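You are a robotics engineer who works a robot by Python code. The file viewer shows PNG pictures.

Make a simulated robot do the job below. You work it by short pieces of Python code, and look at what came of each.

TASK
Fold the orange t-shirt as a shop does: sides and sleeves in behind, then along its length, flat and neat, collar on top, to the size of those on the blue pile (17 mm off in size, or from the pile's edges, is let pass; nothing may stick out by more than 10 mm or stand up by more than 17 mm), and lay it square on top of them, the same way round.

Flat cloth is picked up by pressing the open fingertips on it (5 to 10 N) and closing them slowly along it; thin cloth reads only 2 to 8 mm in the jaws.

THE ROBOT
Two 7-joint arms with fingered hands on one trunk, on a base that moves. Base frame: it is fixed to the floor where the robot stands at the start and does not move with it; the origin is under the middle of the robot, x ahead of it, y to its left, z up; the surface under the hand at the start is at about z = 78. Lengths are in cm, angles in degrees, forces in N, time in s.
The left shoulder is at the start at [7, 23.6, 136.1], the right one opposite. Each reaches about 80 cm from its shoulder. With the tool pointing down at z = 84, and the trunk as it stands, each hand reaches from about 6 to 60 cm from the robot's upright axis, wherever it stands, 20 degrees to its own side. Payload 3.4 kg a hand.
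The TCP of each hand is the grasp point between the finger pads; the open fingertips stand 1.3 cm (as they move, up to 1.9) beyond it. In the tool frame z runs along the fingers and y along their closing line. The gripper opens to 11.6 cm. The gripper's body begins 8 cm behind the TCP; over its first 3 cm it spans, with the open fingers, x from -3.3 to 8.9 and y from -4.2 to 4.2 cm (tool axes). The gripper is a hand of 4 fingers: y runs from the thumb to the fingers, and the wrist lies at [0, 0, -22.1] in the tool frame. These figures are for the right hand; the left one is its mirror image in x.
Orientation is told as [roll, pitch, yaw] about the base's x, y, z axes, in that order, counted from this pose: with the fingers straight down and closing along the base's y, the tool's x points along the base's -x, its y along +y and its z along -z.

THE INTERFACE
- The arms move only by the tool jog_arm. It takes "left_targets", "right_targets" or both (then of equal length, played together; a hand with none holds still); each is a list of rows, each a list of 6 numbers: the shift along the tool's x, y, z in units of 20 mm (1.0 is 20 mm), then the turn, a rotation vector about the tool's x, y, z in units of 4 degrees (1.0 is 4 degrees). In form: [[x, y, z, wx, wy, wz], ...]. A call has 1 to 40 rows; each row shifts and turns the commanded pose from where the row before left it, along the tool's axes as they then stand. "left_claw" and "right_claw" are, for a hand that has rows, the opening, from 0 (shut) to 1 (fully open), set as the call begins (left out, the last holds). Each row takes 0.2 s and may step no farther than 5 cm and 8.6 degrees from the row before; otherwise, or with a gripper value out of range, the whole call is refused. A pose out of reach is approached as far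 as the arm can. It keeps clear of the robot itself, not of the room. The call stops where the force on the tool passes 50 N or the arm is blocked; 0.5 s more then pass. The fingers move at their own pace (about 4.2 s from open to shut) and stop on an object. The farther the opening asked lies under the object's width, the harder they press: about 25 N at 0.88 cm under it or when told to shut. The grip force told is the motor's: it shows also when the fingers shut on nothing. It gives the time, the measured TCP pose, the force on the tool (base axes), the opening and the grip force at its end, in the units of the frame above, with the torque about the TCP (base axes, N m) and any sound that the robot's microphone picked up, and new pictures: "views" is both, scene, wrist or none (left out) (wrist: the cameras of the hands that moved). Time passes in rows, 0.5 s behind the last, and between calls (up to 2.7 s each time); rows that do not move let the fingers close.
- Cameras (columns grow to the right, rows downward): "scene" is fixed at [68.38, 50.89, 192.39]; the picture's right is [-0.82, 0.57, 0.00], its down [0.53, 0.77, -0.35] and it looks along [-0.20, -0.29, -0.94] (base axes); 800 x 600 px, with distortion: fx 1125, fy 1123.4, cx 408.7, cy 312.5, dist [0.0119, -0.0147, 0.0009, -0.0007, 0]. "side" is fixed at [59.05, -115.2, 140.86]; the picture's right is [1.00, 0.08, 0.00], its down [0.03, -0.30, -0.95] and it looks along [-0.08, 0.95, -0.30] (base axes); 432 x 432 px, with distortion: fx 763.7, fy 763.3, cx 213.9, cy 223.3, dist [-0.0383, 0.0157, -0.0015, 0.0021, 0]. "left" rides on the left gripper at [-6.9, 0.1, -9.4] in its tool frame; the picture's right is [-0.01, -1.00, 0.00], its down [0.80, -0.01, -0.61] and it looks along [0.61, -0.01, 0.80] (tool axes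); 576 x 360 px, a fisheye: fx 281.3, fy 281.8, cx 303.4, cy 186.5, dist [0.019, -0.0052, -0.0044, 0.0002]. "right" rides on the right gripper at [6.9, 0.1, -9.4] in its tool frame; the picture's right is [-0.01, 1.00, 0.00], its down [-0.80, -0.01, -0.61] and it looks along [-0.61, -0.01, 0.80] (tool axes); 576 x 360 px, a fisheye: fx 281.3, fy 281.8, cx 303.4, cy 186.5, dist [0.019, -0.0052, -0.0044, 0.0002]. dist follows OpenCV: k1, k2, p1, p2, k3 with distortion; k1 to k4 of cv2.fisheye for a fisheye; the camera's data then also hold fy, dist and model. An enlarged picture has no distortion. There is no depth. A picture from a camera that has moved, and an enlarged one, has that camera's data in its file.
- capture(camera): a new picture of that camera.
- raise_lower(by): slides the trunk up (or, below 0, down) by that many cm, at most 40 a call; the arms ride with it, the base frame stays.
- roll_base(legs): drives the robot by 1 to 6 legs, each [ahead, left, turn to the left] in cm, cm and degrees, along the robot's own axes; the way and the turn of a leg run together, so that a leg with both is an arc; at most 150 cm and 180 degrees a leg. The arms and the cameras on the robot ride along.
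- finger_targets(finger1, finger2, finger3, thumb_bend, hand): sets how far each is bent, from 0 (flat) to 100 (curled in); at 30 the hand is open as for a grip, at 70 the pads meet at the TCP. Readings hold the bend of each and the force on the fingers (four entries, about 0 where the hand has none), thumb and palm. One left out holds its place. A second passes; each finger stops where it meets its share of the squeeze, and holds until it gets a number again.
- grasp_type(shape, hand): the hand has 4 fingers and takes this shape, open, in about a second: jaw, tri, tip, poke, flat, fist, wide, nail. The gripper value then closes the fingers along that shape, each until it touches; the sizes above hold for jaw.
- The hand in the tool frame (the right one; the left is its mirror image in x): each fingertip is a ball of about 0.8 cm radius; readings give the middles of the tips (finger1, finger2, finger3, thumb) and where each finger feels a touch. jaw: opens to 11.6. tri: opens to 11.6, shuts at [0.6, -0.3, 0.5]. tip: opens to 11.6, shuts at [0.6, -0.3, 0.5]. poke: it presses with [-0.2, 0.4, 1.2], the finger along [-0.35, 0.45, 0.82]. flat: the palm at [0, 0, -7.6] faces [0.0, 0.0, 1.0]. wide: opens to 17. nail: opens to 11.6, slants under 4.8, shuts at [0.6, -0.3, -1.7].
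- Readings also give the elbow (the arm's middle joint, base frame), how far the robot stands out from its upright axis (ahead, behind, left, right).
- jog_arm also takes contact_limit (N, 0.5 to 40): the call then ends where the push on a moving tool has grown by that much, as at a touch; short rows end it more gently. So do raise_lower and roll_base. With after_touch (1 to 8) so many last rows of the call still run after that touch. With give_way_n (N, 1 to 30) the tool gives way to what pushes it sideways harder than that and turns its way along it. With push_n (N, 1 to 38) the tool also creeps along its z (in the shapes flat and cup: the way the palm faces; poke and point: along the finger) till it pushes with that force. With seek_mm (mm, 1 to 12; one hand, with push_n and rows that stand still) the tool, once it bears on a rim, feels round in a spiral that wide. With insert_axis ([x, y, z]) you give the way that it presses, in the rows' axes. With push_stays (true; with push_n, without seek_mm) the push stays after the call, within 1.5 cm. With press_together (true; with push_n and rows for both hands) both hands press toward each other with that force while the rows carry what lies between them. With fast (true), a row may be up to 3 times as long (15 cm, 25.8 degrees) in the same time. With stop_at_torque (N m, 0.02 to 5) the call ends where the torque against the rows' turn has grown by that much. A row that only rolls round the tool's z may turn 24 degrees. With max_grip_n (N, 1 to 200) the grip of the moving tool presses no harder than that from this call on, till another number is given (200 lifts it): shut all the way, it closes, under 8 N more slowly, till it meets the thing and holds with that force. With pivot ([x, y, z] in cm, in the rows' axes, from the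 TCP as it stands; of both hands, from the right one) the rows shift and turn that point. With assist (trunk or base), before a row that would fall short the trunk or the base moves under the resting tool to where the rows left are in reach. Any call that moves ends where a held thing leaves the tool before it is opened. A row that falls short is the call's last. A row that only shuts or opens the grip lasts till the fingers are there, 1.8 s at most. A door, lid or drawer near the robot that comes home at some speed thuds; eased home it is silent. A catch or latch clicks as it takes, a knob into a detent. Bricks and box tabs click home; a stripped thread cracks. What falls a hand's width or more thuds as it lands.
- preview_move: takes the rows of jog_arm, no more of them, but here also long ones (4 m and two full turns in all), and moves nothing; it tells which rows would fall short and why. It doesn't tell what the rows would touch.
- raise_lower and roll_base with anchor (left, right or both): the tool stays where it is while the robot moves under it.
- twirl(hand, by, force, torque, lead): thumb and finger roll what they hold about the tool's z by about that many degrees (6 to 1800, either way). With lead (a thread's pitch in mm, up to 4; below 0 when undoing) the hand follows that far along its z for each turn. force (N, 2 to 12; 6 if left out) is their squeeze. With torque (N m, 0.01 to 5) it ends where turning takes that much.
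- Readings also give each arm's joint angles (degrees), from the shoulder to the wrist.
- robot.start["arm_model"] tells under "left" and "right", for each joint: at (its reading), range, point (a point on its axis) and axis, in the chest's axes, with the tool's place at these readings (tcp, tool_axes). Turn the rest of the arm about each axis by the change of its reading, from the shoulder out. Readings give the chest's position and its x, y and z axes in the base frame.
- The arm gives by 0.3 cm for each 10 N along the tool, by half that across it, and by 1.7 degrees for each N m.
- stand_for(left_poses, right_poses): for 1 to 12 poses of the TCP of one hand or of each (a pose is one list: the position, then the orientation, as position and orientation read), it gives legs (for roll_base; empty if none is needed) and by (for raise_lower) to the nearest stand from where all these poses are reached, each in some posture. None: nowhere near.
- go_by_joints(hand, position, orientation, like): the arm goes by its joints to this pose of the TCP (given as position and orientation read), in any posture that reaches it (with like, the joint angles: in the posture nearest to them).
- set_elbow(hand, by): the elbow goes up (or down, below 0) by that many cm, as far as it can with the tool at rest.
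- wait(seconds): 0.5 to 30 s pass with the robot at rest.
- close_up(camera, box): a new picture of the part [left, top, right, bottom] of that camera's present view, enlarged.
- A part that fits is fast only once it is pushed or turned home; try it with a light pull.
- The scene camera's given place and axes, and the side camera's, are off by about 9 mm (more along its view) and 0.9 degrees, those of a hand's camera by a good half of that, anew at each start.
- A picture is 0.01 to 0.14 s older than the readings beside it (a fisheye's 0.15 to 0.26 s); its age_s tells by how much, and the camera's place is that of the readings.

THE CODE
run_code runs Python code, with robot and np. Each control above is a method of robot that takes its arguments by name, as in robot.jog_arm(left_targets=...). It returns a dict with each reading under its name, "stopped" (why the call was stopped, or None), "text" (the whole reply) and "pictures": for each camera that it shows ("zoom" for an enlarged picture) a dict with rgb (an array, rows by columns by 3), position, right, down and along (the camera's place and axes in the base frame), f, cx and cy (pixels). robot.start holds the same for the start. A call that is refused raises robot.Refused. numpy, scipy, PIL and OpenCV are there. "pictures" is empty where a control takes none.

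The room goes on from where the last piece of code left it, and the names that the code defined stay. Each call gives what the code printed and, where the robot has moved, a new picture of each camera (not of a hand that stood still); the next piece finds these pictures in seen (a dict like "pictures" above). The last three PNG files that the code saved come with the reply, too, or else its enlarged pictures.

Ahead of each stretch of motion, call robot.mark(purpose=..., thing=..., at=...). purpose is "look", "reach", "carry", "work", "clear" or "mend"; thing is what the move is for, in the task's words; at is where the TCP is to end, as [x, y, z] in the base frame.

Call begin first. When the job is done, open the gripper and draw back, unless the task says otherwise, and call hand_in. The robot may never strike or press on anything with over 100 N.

Request:
begin()

```text
The code runs in /workdir/runs/start0.
time_s: 0.0
left_position: [39.82, 42.05, 101.83]
left_orientation: [-0.1, 0.2, -0.2]
left_force: [0.0, 0.0, 0.0]
left_torque: [0.0, 0.0, 0.0]
left_gripper_width: 11.6
left_gripper_force: 0.0
left_shape: jaw
left_bend: [30.0, 30.0, 30.0, 30.0]
left_finger forces: [0.0, 0.1, 0.0, 0.1, 0.1, 0.0]
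left_fingertips: [[-1.93, 6.67, 0.52], [1.87, 6.61, 0.46], [1.86, -6.57, 0.52], [-1.95, -6.59, 0.51]]
left_joint angles: [2.7, 34.8, 13.0, 106.4, 36.5, -113.5, 88.8]
left_elbow: [10.8, 39.7, 114.2]
right_position: [51.42, -3.16, 100.97]
right_orientation: [-0.1, 0.0, 0.0]
right_force: [0.0, 0.0, 0.0]
right_torque: [0.0, 0.0, 0.0]
right_gripper_width: 11.6
right_gripper_force: 0.1
right_shape: jaw
right_bend: [30.0, 30.0, 30.0, 30.0]
right_finger forces: [0.1, 0.0, 0.1, 0.0, 0.1, 0.0]
right_fingertips: [[1.9, 6.64, 0.47], [-1.9, 6.57, 0.48], [-1.97, -6.61, 0.45], [1.89, -6.61, 0.47]]
right_joint angles: [56.6, 9.8, -63.8, 71.3, 52.5, -95.5, -38.2]
right_elbow: [30.6, -25.7, 122.1]
trunk travel left (down, up): [-86.8, 7.2]
robot x, y, heading: [-0.07, 0.26, 0.1]
stands out: [56.0, 26.0, 50.0, 33.0]
chest position: [0.35, 0.16, 136.09]
chest axes: [[1.0, 0.0, -0.0026], [0.0, 1.0, -0.0012], [0.0026, 0.0012, 1.0]]
at 0 s; pictures: scene, right, left, side
```

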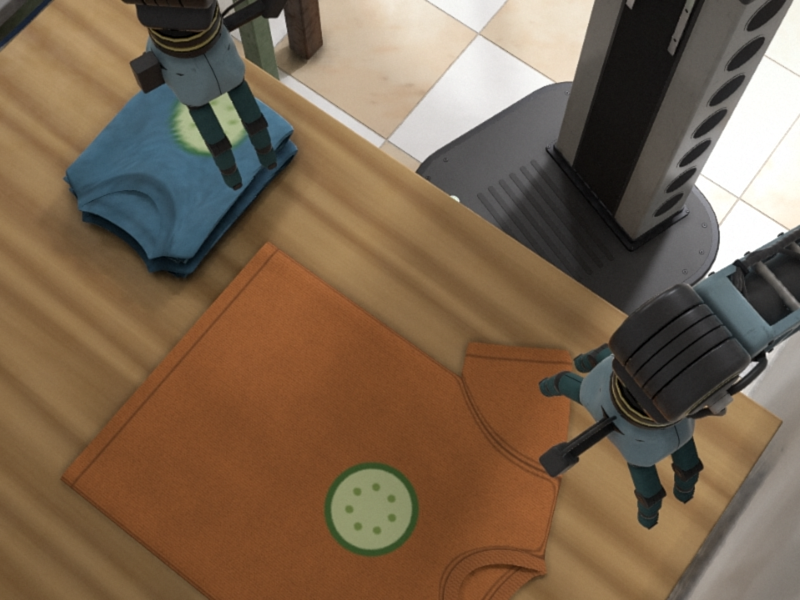

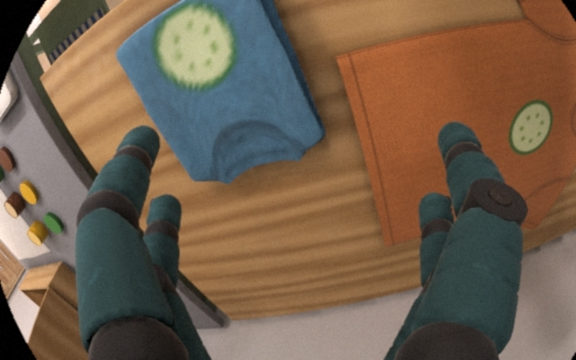

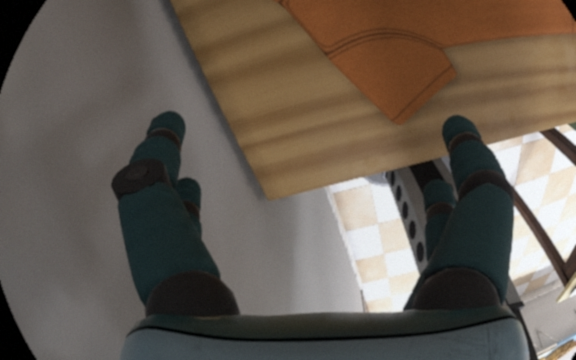

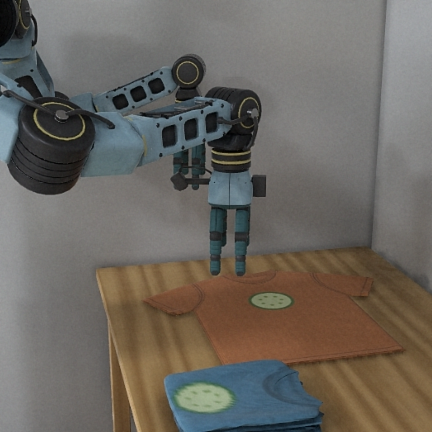

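```python
import numpy as np, cv2, json
from PIL import Image
print(robot.start.keys())
for k,v in robot.start['pictures'].items():
    print(k,{a:(b if a!='rgb' else b.shape) for a,b in v.items()})
print(json.dumps(robot.start['arm_model'],default=str))
```

```text
dict_keys(['stopped', 'text', 'time_s', 'left_position', 'left_orientation', 'left_force', 'left_torque', 'left_gripper_width', 'left_gripper_force', 'left_shape', 'left_bend', 'left_finger forces', 'left_fingertips', 'left_joint angles', 'left_elbow', 'right_position', 'right_orientation', 'right_force', 'right_torque', 'right_gripper_width', 'right_gripper_force', 'right_shape', 'right_bend', 'right_finger forces', 'right_fingertips', 'right_joint angles', 'right_elbow', 'trunk travel left (down, up)', 'robot x, y, heading', 'stands out', 'chest position', 'chest axes', 'pictures', 'arm_model'])
scene {'position': array([ 68.38,  50.89, 192.39]), 'right': array([-0.8232,  0.5678,  0.    ]), 'down': array([ 0.5318,  0.7711, -0.3502]), 'along': array([-0.1988, -0.2883, -0.9367]), 'f': 1125.0, 'cx': 408.7, 'cy': 312.5, 'fy': 1123.4, 'dist': array([ 0.0119, -0.0147,  0.0009, -0.0007,  0.    ]), 'model': 'radial', 'age_s': 0.11, 'rgb': (600, 800, 3)}
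right {'position': array([ 44.47,  -3.14, 110.45]), 'right': array([ 9.7e-03,  1.0e+00, -8.0e-04]), 'down': array([ 0.7953, -0.0072,  0.6063]), 'along': array([ 0.6063, -0.0065, -0.7953]), 'f': 281.3, 'cx': 303.4, 'cy': 186.5, 'fy': 281.8, 'dist': array([ 0.019 , -0.0052, -0.0044,  0.0002]), 'model': 'fisheye', 'age_s': 0.185, 'rgb': (360, 576, 3)}
left {'position': array([ 46.77,  42.14, 111.32]), 'right': array([ 4.1e-03, -1.0e+00,  9.0e-04]), 'down': array([-0.7933, -0.0027,  0.6087]), 'along': array([-0.6088, -0.0033, -0.7933]), 'f': 281.3, 'cx': 303.4, 'cy': 186.5, 'fy': 281.8, 'dist': array([ 0.019 , -0.0052, -0.0044,  0.0002]), 'model': 'fisheye', 'age_s': 0.2, 'rgb': (360, 576, 3)}
side {'position': array([  59.05, -115.2 ,  140.86]), 'right': array([0.9965, 0.0833, 0.    ]), 'down': array([ 0.025 , -0.2987, -0.954 ]), 'along': array([-0.0795,  0.9507, -0.2998]), 'f': 763.7, 'cx': 213.9, 'cy': 223.3, 'fy': 763.3, 'dist': array([-0.0383,  0.0157, -0.0015,  0.0021,  0.    ]), 'model': 'radial', 'age_s': 0.113, 'rgb': (432, 432, 3)}
{"left": {"at": [2.71, 34.79, 12.97, 106.38, 36.48, -113.48, 88.82], "range": [[-66.0, 170.0], [-23.0, 147.0], [-147.0, 147.0], [2.0, 144.0], [-164.0, 164.0], [-115.0, 115.0], [-172.0, 172.0]], "point": [[6.65, 16.76, 0.05], [6.65, 23.45, 0.05], [6.99, 28.14, -6.67], [10.54, 39.61, -21.85], [20.34, 41.48, -20.07], [39.24, 41.8, -11.8], [39.26, 41.8, -17.3]], "axis": [[0.0, -1.0, -0.0012], [0.9988, -0.0001, 0.0499], [-0.041, -0.5716, 0.8195], [0.2519, -0.7996, -0.5451], [-0.9161, -0.0154, -0.4007], [0.017, -0.9999, -0.0005], [-0.0024, -0.0005, 1.0]], "slides": [false, false, false, false, false, false, false], "tcp": [39.3, 41.81, -33.94], "tool_axes": [[-1.0, 0.0035, -0.0024], [0.0035, 1.0, 0.0006], [0.0024, 0.0005, -1.0]]}, "right": {"at":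 [56.59, 9.84, -63.75, 71.32, 52.46, -95.46, -38.22], "range": [[-66.0, 170.0], [-23.0, 147.0], [-147.0, 147.0], [2.0, 144.0], [-164.0, 164.0], [-115.0, 115.0], [-172.0, 172.0]], "point": [[6.65, -17.08, 0.01], [6.65, -23.77, 0.0], [13.41, -25.17, -4.44], [30.25, -25.89, -13.97], [38.12, -19.57, -14.74], [50.81, -3.42, -12.71], [50.83, -3.42, -18.21]], "axis": [[0.0, -1.0, -0.0012], [-0.5485, 0.001, -0.8361], [0.8238, -0.1702, -0.5407], [0.4288, -0.4367, 0.7908], [0.6151, 0.7823, 0.0985], [0.786, -0.6183, 0.0028], [0.0043, 0.0008, -1.0]], "slides": [false, false, false, false, false, false, false], "tcp": [50.91, -3.4, -34.85], "tool_axes": [[-1.0, -0.0005, -0.0043], [-0.0005, 1.0, 0.0008], [0.0043, 0.0008, -1.0]]}}
at 0 s; pictures: none, as the robot has not moved
```

```python
from scipy.spatial.transform import Rotation as Rot
def K(p): return np.array([[p['f'],0,p['cx']],[0,p.get('fy',p['f']),p['cy']],[0,0,1.]])
def Rm(p): return np.array([p['right'],p['down'],p['along']],float)
def proj(p,P):
    P=np.asarray(P,float).reshape(-1,3); c=(P-np.array(p['position']))@Rm(p).T
    d=p.get('dist'); m=p.get('model')
    x=c[:,0]/c[:,2]; y=c[:,1]/c[:,2]
    if m=='fisheye':
        r=np.hypot(c[:,0],c[:,1]); th=np.arctan2(r,c[:,2])
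        thd=th*(1+d[0]*th**2+d[1]*th**4+d[2]*th**6+d[3]*th**8)
        x=c[:,0]/np.maximum(r,1e-9)*thd; y=c[:,1]/np.maximum(r,1e-9)*thd
        x[th>1.5]=1e3
    elif d is not None and m=='radial':
        r2=x*x+y*y; k=1+d[0]*r2+d[1]*r2**2+d[4]*r2**3
        x,y=x*k+2*d[2]*x*y+d[3]*(r2+2*x*x), y*k+d[2]*(r2+2*y*y)+2*d[3]*x*y
    return np.c_[p['f']*x+p['cx'],p.get('fy',p['f'])*y+p['cy']]
def ray(p,uv):
    uv=np.asarray(uv,float).reshape(-1,1,2); m=p.get('model'); d=p.get('dist')
    if m=='fisheye': n=cv2.fisheye.undistortPoints(uv,K(p),np.array(d,float)).reshape(-1,2)
    else: n=cv2.undistortPoints(uv,K(p),None if (d is None or m!='radial') else np.array(d,float)).reshape(-1,2)
    v=np.c_[n,np.ones(len(n))]@Rm(p)
    return v/np.linalg.norm(v,axis=1)[:,None]
def onz(p,uv,z=78.):
    v=ray(p,uv); o=np.array(p['position'],float)
    return o+v*((z-o[2])/v[:,2])[:,None]
def topview(p,z=78.,xr=(15,105),yr=(-45,75),s=9,grid=True):
    # up = +x, left = +y
    xs=np.arange(xr[1],xr[0],-1/s); ys=np.arange(yr[1],yr[0],-1/s)
    Y,X=np.meshgrid(ys,xs)
    uv=proj(p,np.c_[X.ravel(),Y.ravel(),np.full(X.size,z)]).astype(np.float32)
    im=cv2.remap(np.ascontiguousarray(p['rgb']),uv[:,0].reshape(X.shape),uv[:,1].reshape(X.shape),cv2.INTER_CUBIC)
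    if grid:
        ov=im.copy()
        for x in range(int(np.ceil(xr[0]/10))*10,int(xr[1])+1,10):
            r=int((xr[1]-x)*s); cv2.line(ov,(0,r),(im.shape[1],r),(255,255,255),1)
        for y in range(int(np.ceil(yr[0]/10))*10,int(yr[1])+1,10):
            c=int((yr[1]-y)*s); cv2.line(ov,(c,0),(c,im.shape[0]),(255,255,255),1)
        im=cv2.addWeighted(ov,.4,im,.6,0)
        for x in range(int(np.ceil(xr[0]/10))*10,int(xr[1])+1,10):
            cv2.putText(im,'x%d'%x,(2,int((xr[1]-x)*s)-2),0,.45,(255,255,0),1)
        for y in range(int(np.ceil(yr[0]/10))*10,int(yr[1])+1,10):
            cv2.putText(im,'y%d'%y,(int((yr[1]-y)*s)+2,12),0,.45,(255,255,0),1)
    return im
def save(im,n): Image.fromarray(im).save(n)
P0=robot.start['pictures']
save(topview(P0['scene']),'a.png'); save(topview(P0['right']),'b.png'); save(topview(P0['side']),'c.png')
```

```text
at 0 s; pictures: a.png, b.png, c.png
```

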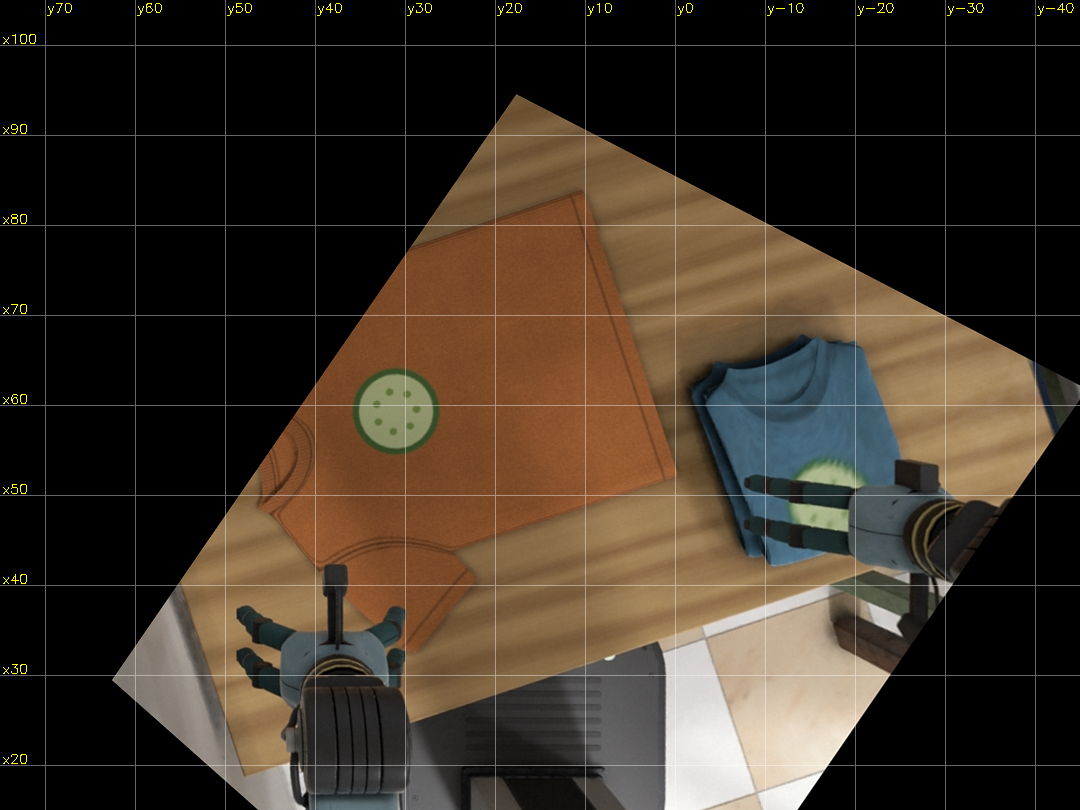

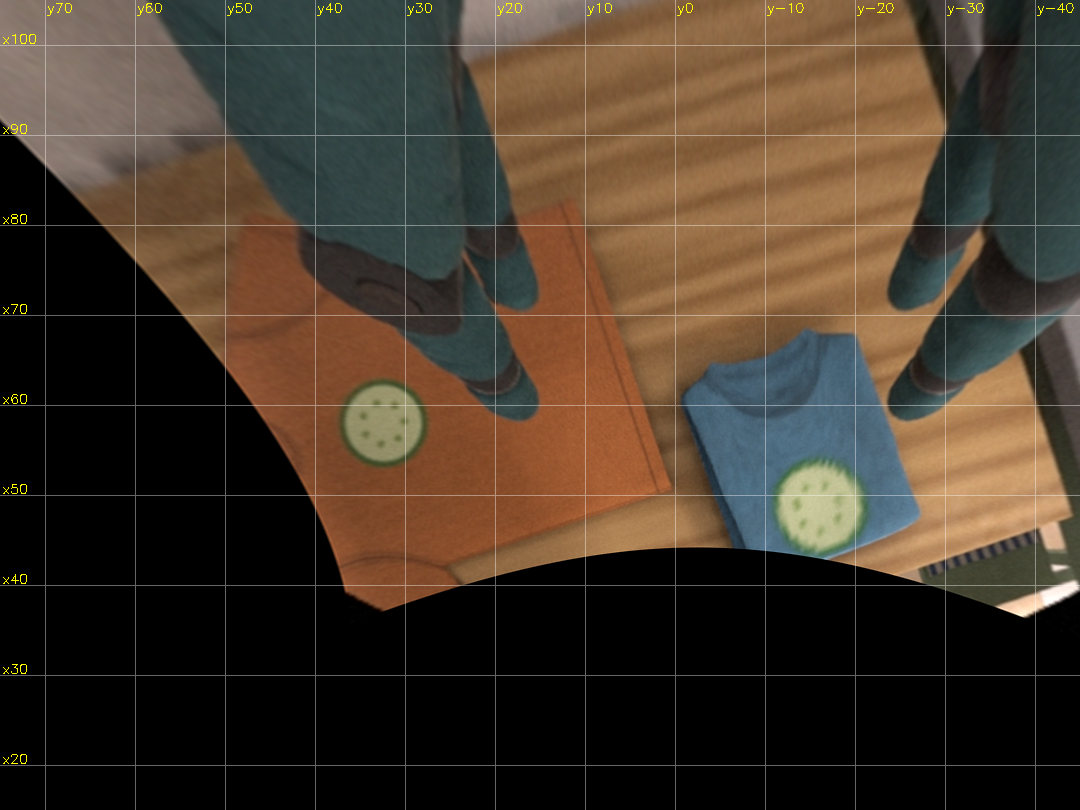

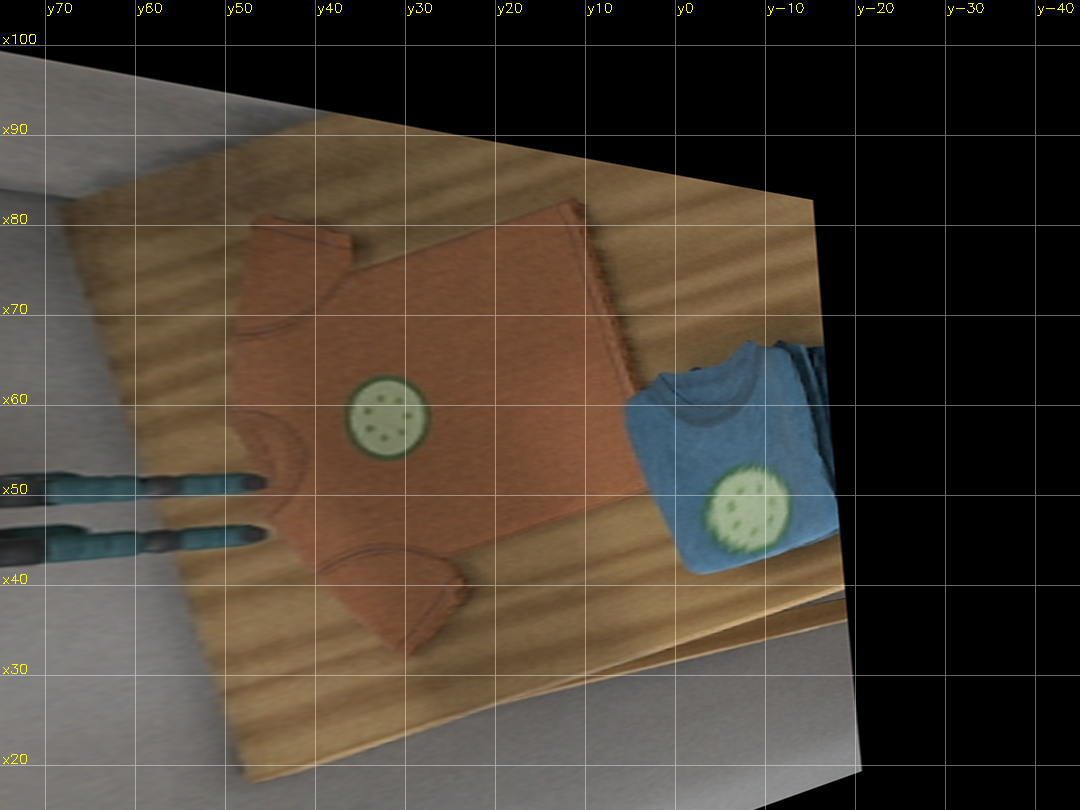

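```python
z1=robot.close_up(camera='scene',box=[40,60,340,300])
z2=robot.close_up(camera='side',box=[150,330,340,432])
z3=robot.close_up(camera='side',box=[130,240,420,390])
for z in (z1,z2,z3):
    print({a:(b if a!='rgb' else b.shape) for a,b in z['pictures']['zoom'].items()})
```

```text
{'position': array([ 68.38,  50.89, 192.39]), 'right': array([-0.8232,  0.5678,  0.    ]), 'down': array([ 0.5318,  0.7711, -0.3502]), 'along': array([-0.1988, -0.2883, -0.9367]), 'f': 2815.6, 'cx': 946.3, 'cy': 632.8, 'age_s': 0.11, 'rgb': (602, 800, 3)}
{'position': array([  59.05, -115.2 ,  140.86]), 'right': array([0.9965, 0.0833, 0.    ]), 'down': array([ 0.025 , -0.2987, -0.954 ]), 'along': array([-0.0795,  0.9507, -0.2998]), 'f': 1729.6, 'cx': 145.5, 'cy': -77.8, 'age_s': 0.113, 'rgb': (432, 432, 3)}
{'position': array([  59.05, -115.2 ,  140.86]), 'right': array([0.9965, 0.0833, 0.    ]), 'down': array([ 0.025 , -0.2987, -0.954 ]), 'along': array([-0.0795,  0.9507, -0.2998]), 'f': 1133.8, 'cx': 125.0, 'cy': 97.7, 'age_s': 0.113, 'rgb': (432, 432, 3)}
at 0 s; pictures: 002_zoom.png, 003_zoom.png, 004_zoom.png
```

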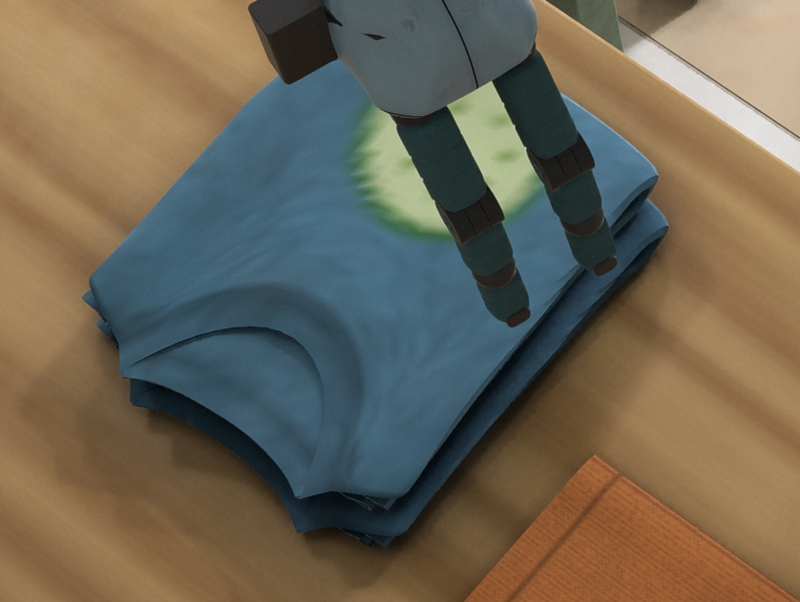

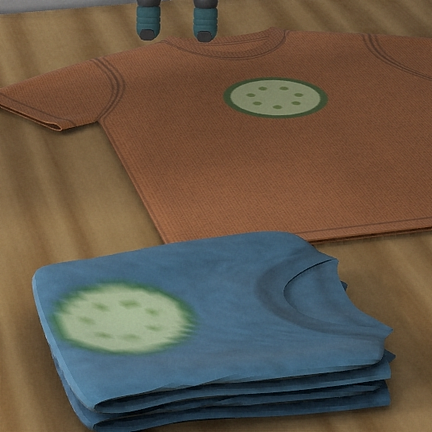

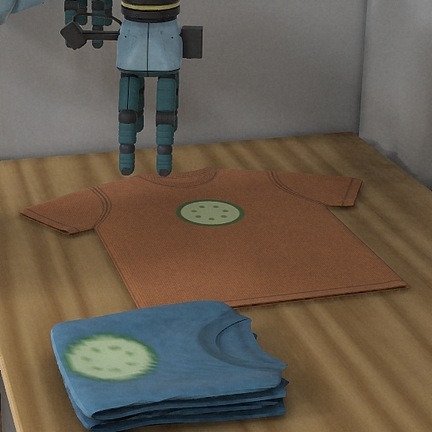

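```python
z1=robot.close_up(camera='scene',box=[400,440,620,600])
z2=robot.close_up(camera='scene',box=[400,0,800,420])
z3=robot.close_up(camera='left',box=[230,120,576,360])
```

```text
at 0 s; pictures: 005_zoom.png, 006_zoom.png, 007_zoom.png
```

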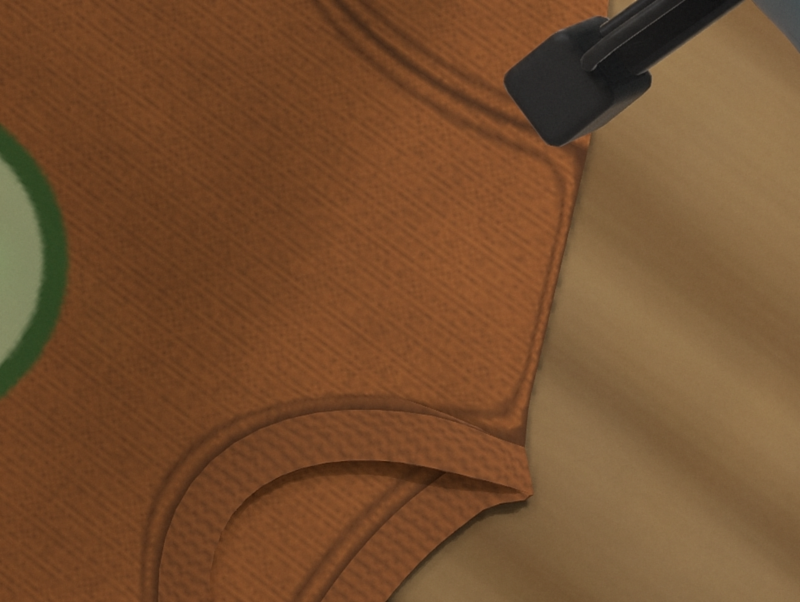

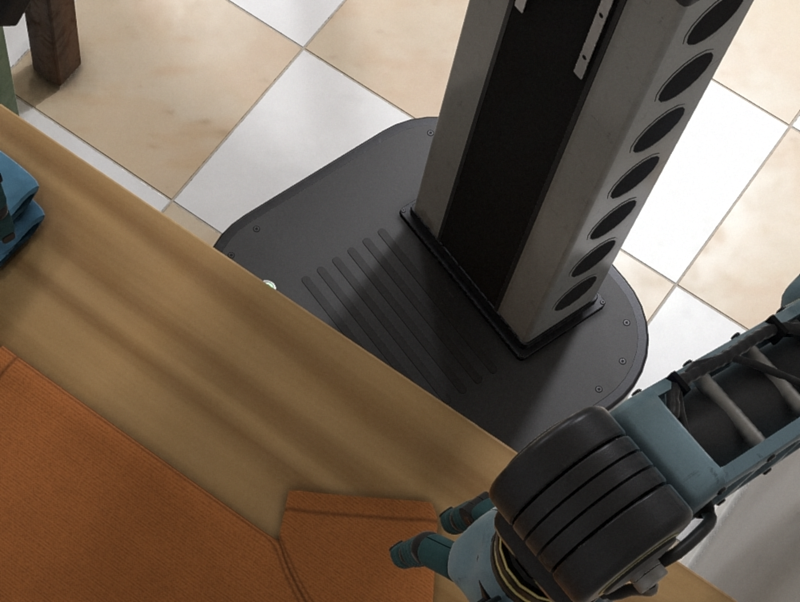

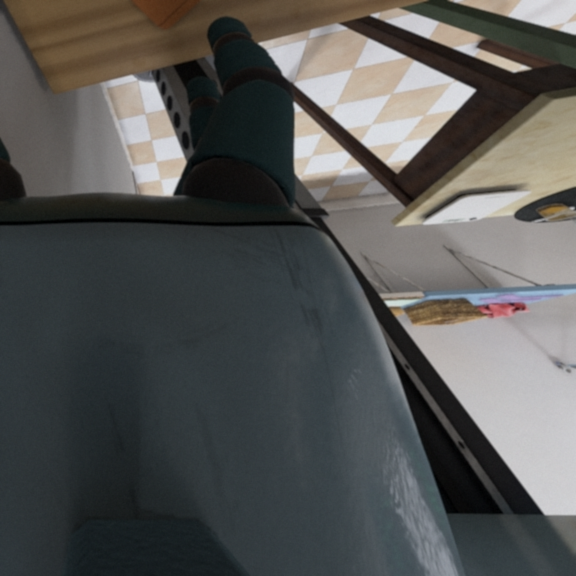

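```python
TH=np.radians(17.7)
def T2B(p):
    p=np.array(p,float); c,s=np.cos(TH),np.sin(TH); q=p.copy(); q[...,0]=c*p[...,0]-s*p[...,1]; q[...,1]=s*p[...,0]+c*p[...,1]; return q
def B2T(p):
    p=np.array(p,float); c,s=np.cos(TH),np.sin(TH); q=p.copy(); q[...,0]=c*p[...,0]+s*p[...,1]; q[...,1]=-s*p[...,0]+c*p[...,1]; return q
def tv(p,z=78.,xr=(25,100),yr=(-50,45),s=11,step=5,grid=True):
    xs=np.arange(xr[1],xr[0],-1/s); ys=np.arange(yr[1],yr[0],-1/s)
    Y,X=np.meshgrid(ys,xs)
    uv=proj(p,T2B(np.c_[X.ravel(),Y.ravel(),np.full(X.size,z)])).astype(np.float32)
    im=cv2.remap(np.ascontiguousarray(p['rgb']),uv[:,0].reshape(X.shape),uv[:,1].reshape(X.shape),cv2.INTER_CUBIC)
    if grid:
        ov=im.copy()
        gx=range(int(np.ceil(xr[0]/step))*step,int(xr[1])+1,step); gy=range(int(np.ceil(yr[0]/step))*step,int(yr[1])+1,step)
        for x in gx:
            r=int(round((xr[1]-x)*s)); cv2.line(ov,(0,r),(im.shape[1],r),(255,255,255),1)
        for y in gy:
            c=int(round((yr[1]-y)*s)); cv2.line(ov,(c,0),(c,im.shape[0]),(255,255,255),1)
        im=cv2.addWeighted(ov,.25,im,.75,0)
        for x in gx: cv2.putText(im,'%d'%x,(2,int((xr[1]-x)*s)-2),0,.42,(255,255,0),1)
        for y in gy: cv2.putText(im,'%d'%y,(int((yr[1]-y)*s)+2,12),0,.42,(255,255,0),1)
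    return im
np.set_printoptions(precision=2,suppress=True,linewidth=160)
save(tv(P0['scene']),'a.png'); save(tv(P0['side']),'c.png')
zl=z3['pictures']['zoom']; zs=z2['pictures']['zoom']
print('wall foot (left cam)',B2T(onz(zl,[[103,88],[120,140],[134,192]],0)))
print('wall foot (scene)',B2T(onz(zs,[[690,575],[750,500]],0)))
for h in (15,20,25,30): print(h,'column foot',onz(zs,[[415,208],[522,345],[597,300]],h)[:,:2].ravel(),'base',onz(zs,[[217,247],[420,117],[648,340]],h)[:,:2].ravel())
print('table corner',B2T(onz(P0['scene'],[[782,422]])),B2T(onz(P0['left'],[[266,198]])),B2T(onz(P0['side'],[[97,268],[372,249]])))
save(tv(P0['left'],xr=(20,70),yr=(-20,60),s=12),'b.png')
```

```text
wall foot (left cam) [[ -32.19   40.56    0.  ]
 [ -84.99   40.83    0.  ]
 [-165.79   44.      0.  ]]
wall foot (scene) [[  0.19  41.72   0.  ]
 [-12.83  42.53   0.  ]]
15 column foot [ -9.04 -14.98  -8.35   7.23 -19.62   7.71] base [ 14.37 -24.52 -17.51 -25.07 -21.28  15.34]
20 column foot [ -6.86 -13.12  -6.19   8.46 -17.14   8.93] base [ 15.89 -22.39 -15.09 -22.93 -18.76  16.35]
25 column foot [ -4.68 -11.27  -4.03   9.69 -14.66  10.15] base [ 17.42 -20.27 -12.67 -20.79 -16.23  17.35]
30 column foot [ -2.5   -9.41  -1.87  10.92 -12.18  11.37] base [ 18.94 -18.14 -10.25 -18.65 -13.7   18.35]
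table corner [[32.57 39.93 78.  ]] [[32.57 39.77 78.  ]] [[31.8  39.61 78.  ]
 [99.41 37.72 78.  ]]
at 0 s; pictures: a.png, c.png, b.png
```

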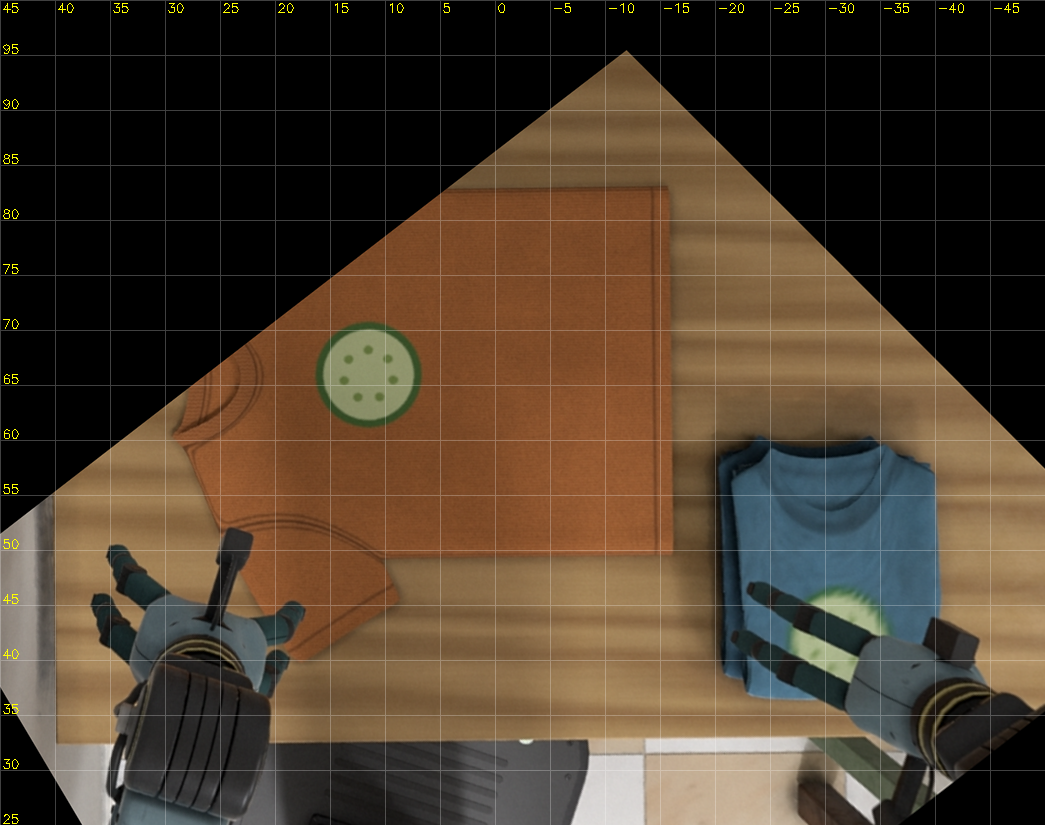

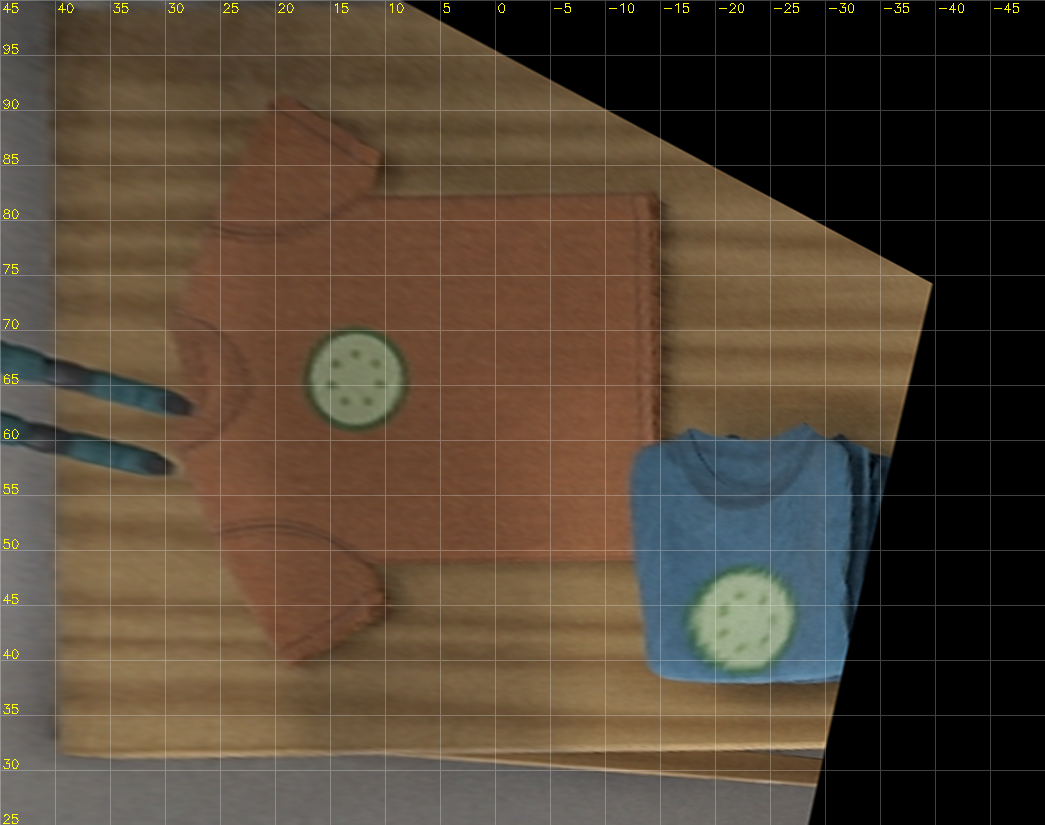

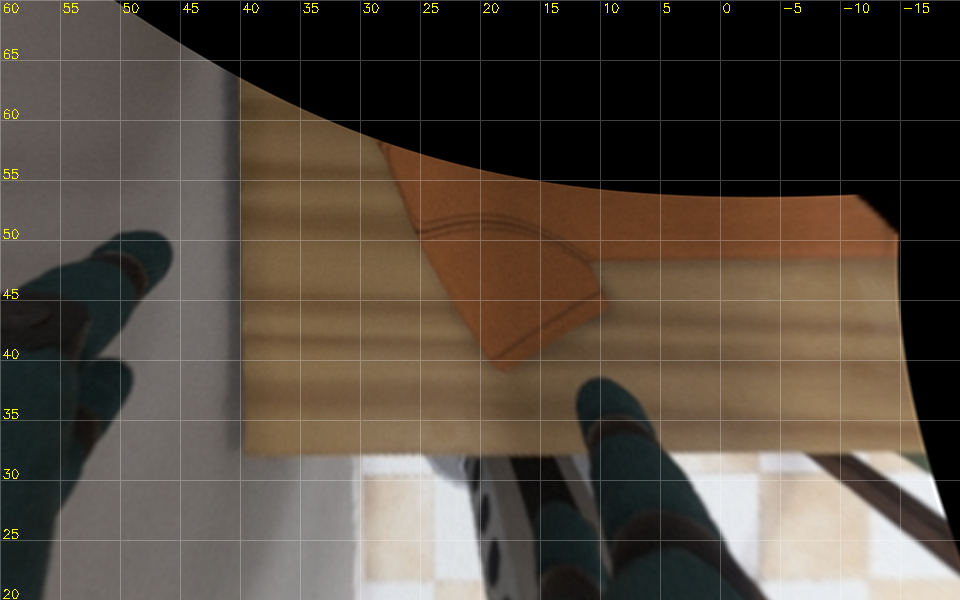

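```python
AM=robot.start['arm_model']
print('furniture right',B2T(onz(P0['scene'],[[305,58],[275,78],[288,45]],0)))
print('left cam floor',B2T(onz(zl,[[290,85],[345,22],[410,8],[480,45]],0)))
R0=np.diag([-1.,1,-1])
def ori2R(o): return Rot.from_euler('xyz',o,degrees=True).as_matrix()@R0
def R2ori(R): return Rot.from_matrix(R@R0.T).as_euler('xyz',degrees=True)
def fk(hand,q):
    m=AM[hand]; R=np.eye(3); t=np.zeros(3); pts=[]; axs=[]
    for i in range(7):
        a=np.array(m['axis'][i]); a/=np.linalg.norm(a); p=np.array(m['point'][i])
        pts.append(R@p+t); axs.append(R@a)
        Ri=Rot.from_rotvec(a*np.radians(q[i]-m['at'][i])).as_matrix()
        t=R@(p-Ri@p)+t; R=R@Ri
    U,_,Vt=np.linalg.svd(np.array(m['tool_axes']).T)
    return R@np.array(m['tcp'])+t, R@(U@Vt), np.array(pts), np.array(axs)
print(fk('left',AM['left']['at'])[:2])
r=robot.preview_move(left_targets=[[0,-5,0,0,0,18]])
print(r.keys()); print(r['text'])
L=[list(T2B([75.3,22.7,79.5]))+[0,0,-72.3]]; Rr=[list(T2B([75.3,-12,79.5]))+[0,0,-72.3]]
print(robot.stand_for(left_poses=L,right_poses=Rr))
```

```text
furniture right [[ -6.58 -65.85   0.  ]
 [  0.62 -67.6    0.  ]
 [ -6.84 -70.48   0.  ]]
left cam floor [[ -64.54  -69.86    0.  ]
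 [ -27.39  -87.41    0.  ]
 [ -28.6  -115.17    0.  ]
 [ -64.69 -162.19    0.  ]]
(array([ 39.3 ,  41.81, -33.94]), array([[-1.,  0.,  0.],
       [ 0.,  1.,  0.],
       [-0.,  0., -1.]]))
dict_keys(['stopped', 'text', 'every row is in reach', 'left fingertips at the last pose, as now bent (base frame)', 'pictures'])
every row is in reach
left fingertips at the last pose, as now bent (base frame): [[46.5, 32.2, 101.4], [45.4, 35.8, 101.4], [32.8, 31.7, 101.4], [34.0, 28.1, 101.4]]
{'stopped': None, 'text': 'legs: [[22.5, 15.0, 0.0], [0.0, 0.0, 15.0]]\nby: -20.0', 'legs': [[22.5, 15.0, 0.0], [0.0, 0.0, 15.0]], 'by': -20.0, 'pictures': {}}
at 0 s; pictures: scene, side
```

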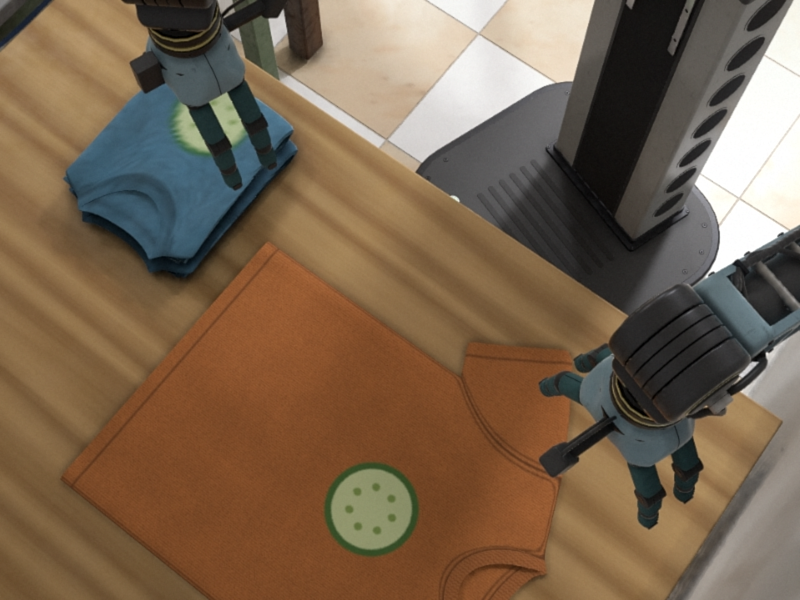

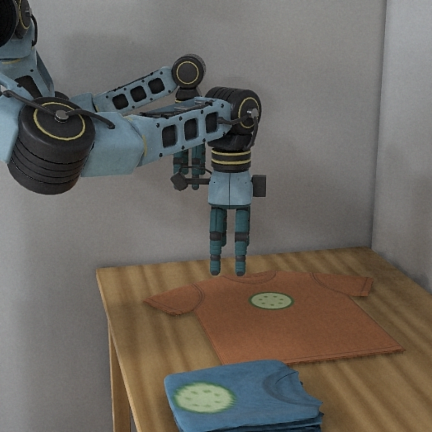

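```python
def zoom(cam,box):
    return robot.close_up(camera=cam,box=[int(b) for b in box])['pictures']['zoom']
def zoomT(cam,pic,xr,yr,z=78.,pad=3):
    X,Y=np.meshgrid(np.linspace(*xr,5),np.linspace(*yr,5))
    uv=proj(pic,T2B(np.c_[X.ravel(),Y.ravel(),np.full(25,z)])); H,W=pic['rgb'].shape[:2]
    b=[max(0,uv[:,0].min()-pad),max(0,uv[:,1].min()-pad),min(W,uv[:,0].max()+pad),min(H,uv[:,1].max()+pad)]
    return zoom(cam,b)
ZP={c:zoomT(c,P0[c],(35,63),(-42,-17),81.7) for c in ('scene','right','side')}
for c,n in zip(ZP,'abc'): save(tv(ZP[c],z=81.7,xr=(35,65),yr=(-43,-15),s=28,step=1),n+'.png')
```

```text
at 0 s; pictures: a.png, b.png, c.png
```

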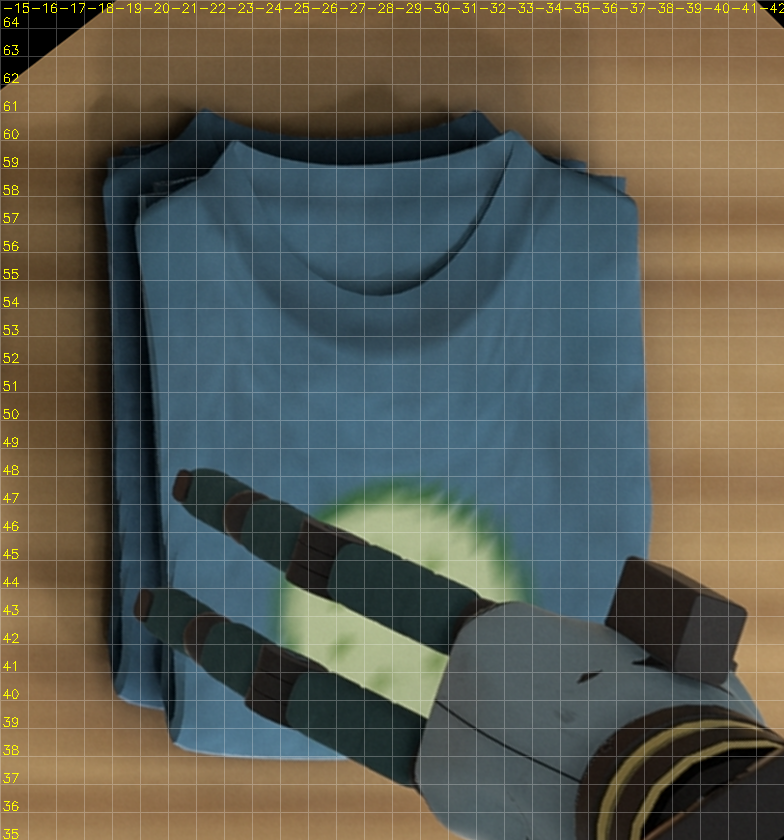

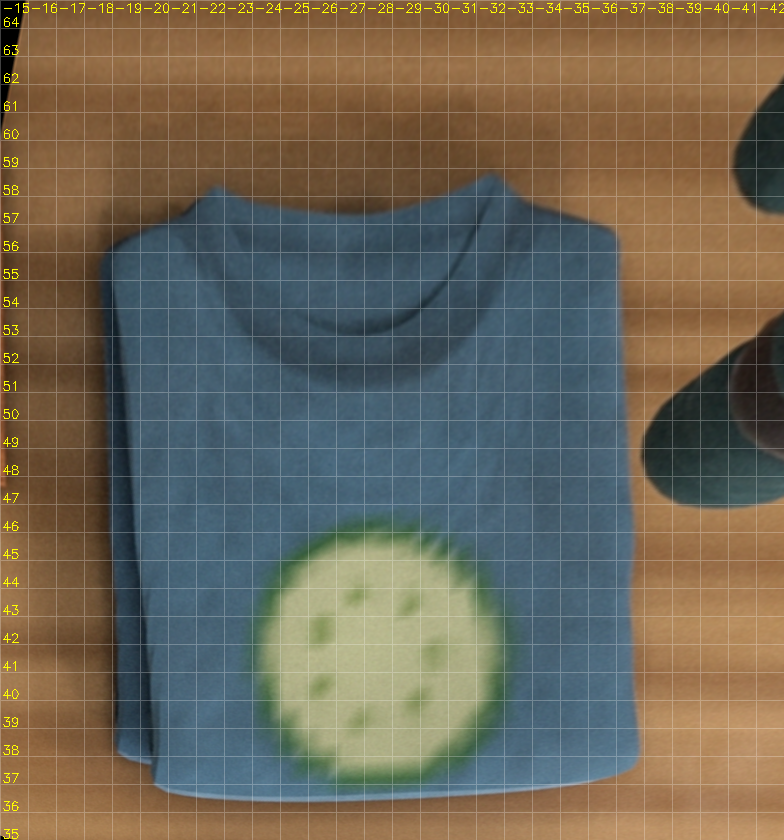

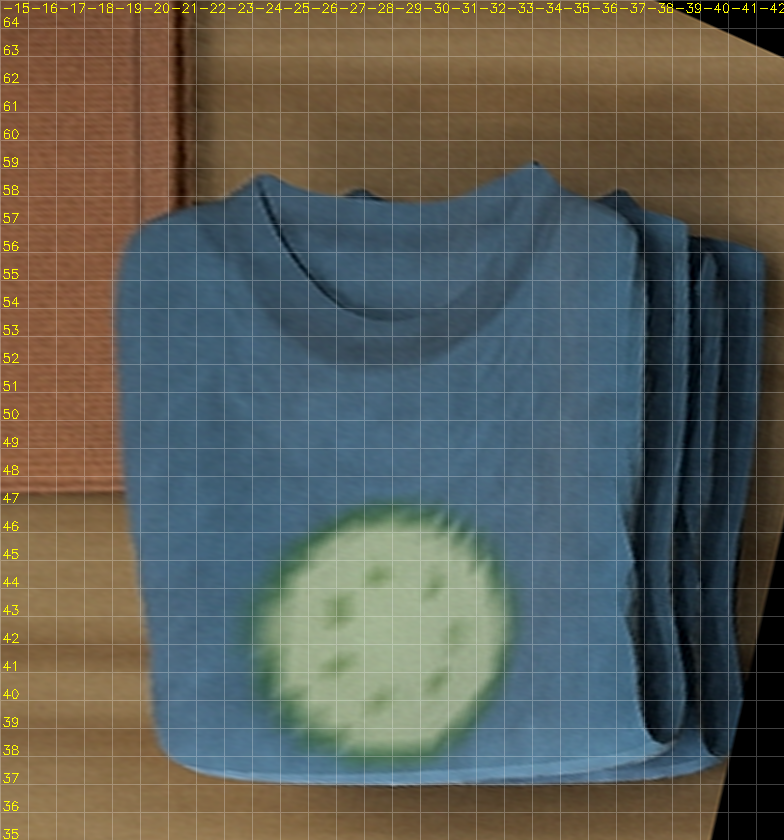

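```python
ZS={'scene':zoomT('scene',P0['scene'],(38,75),(5,32),78.4),'side':zoomT('side',P0['side'],(38,93),(5,32),78.4),'right':zoomT('right',P0['right'],(48,85),(-18,20),78.4)}
save(tv(ZS['scene'],z=78.4,xr=(38,76),yr=(4,32),s=24,step=2),'a.png')
save(tv(ZS['side'],z=78.4,xr=(38,94),yr=(4,32),s=18,step=2),'b.png')
save(tv(ZS['right'],z=78.4,xr=(46,86),yr=(-18,22),s=22,step=2),'c.png')
```

```text
at 0 s; pictures: a.png, b.png, c.png
```

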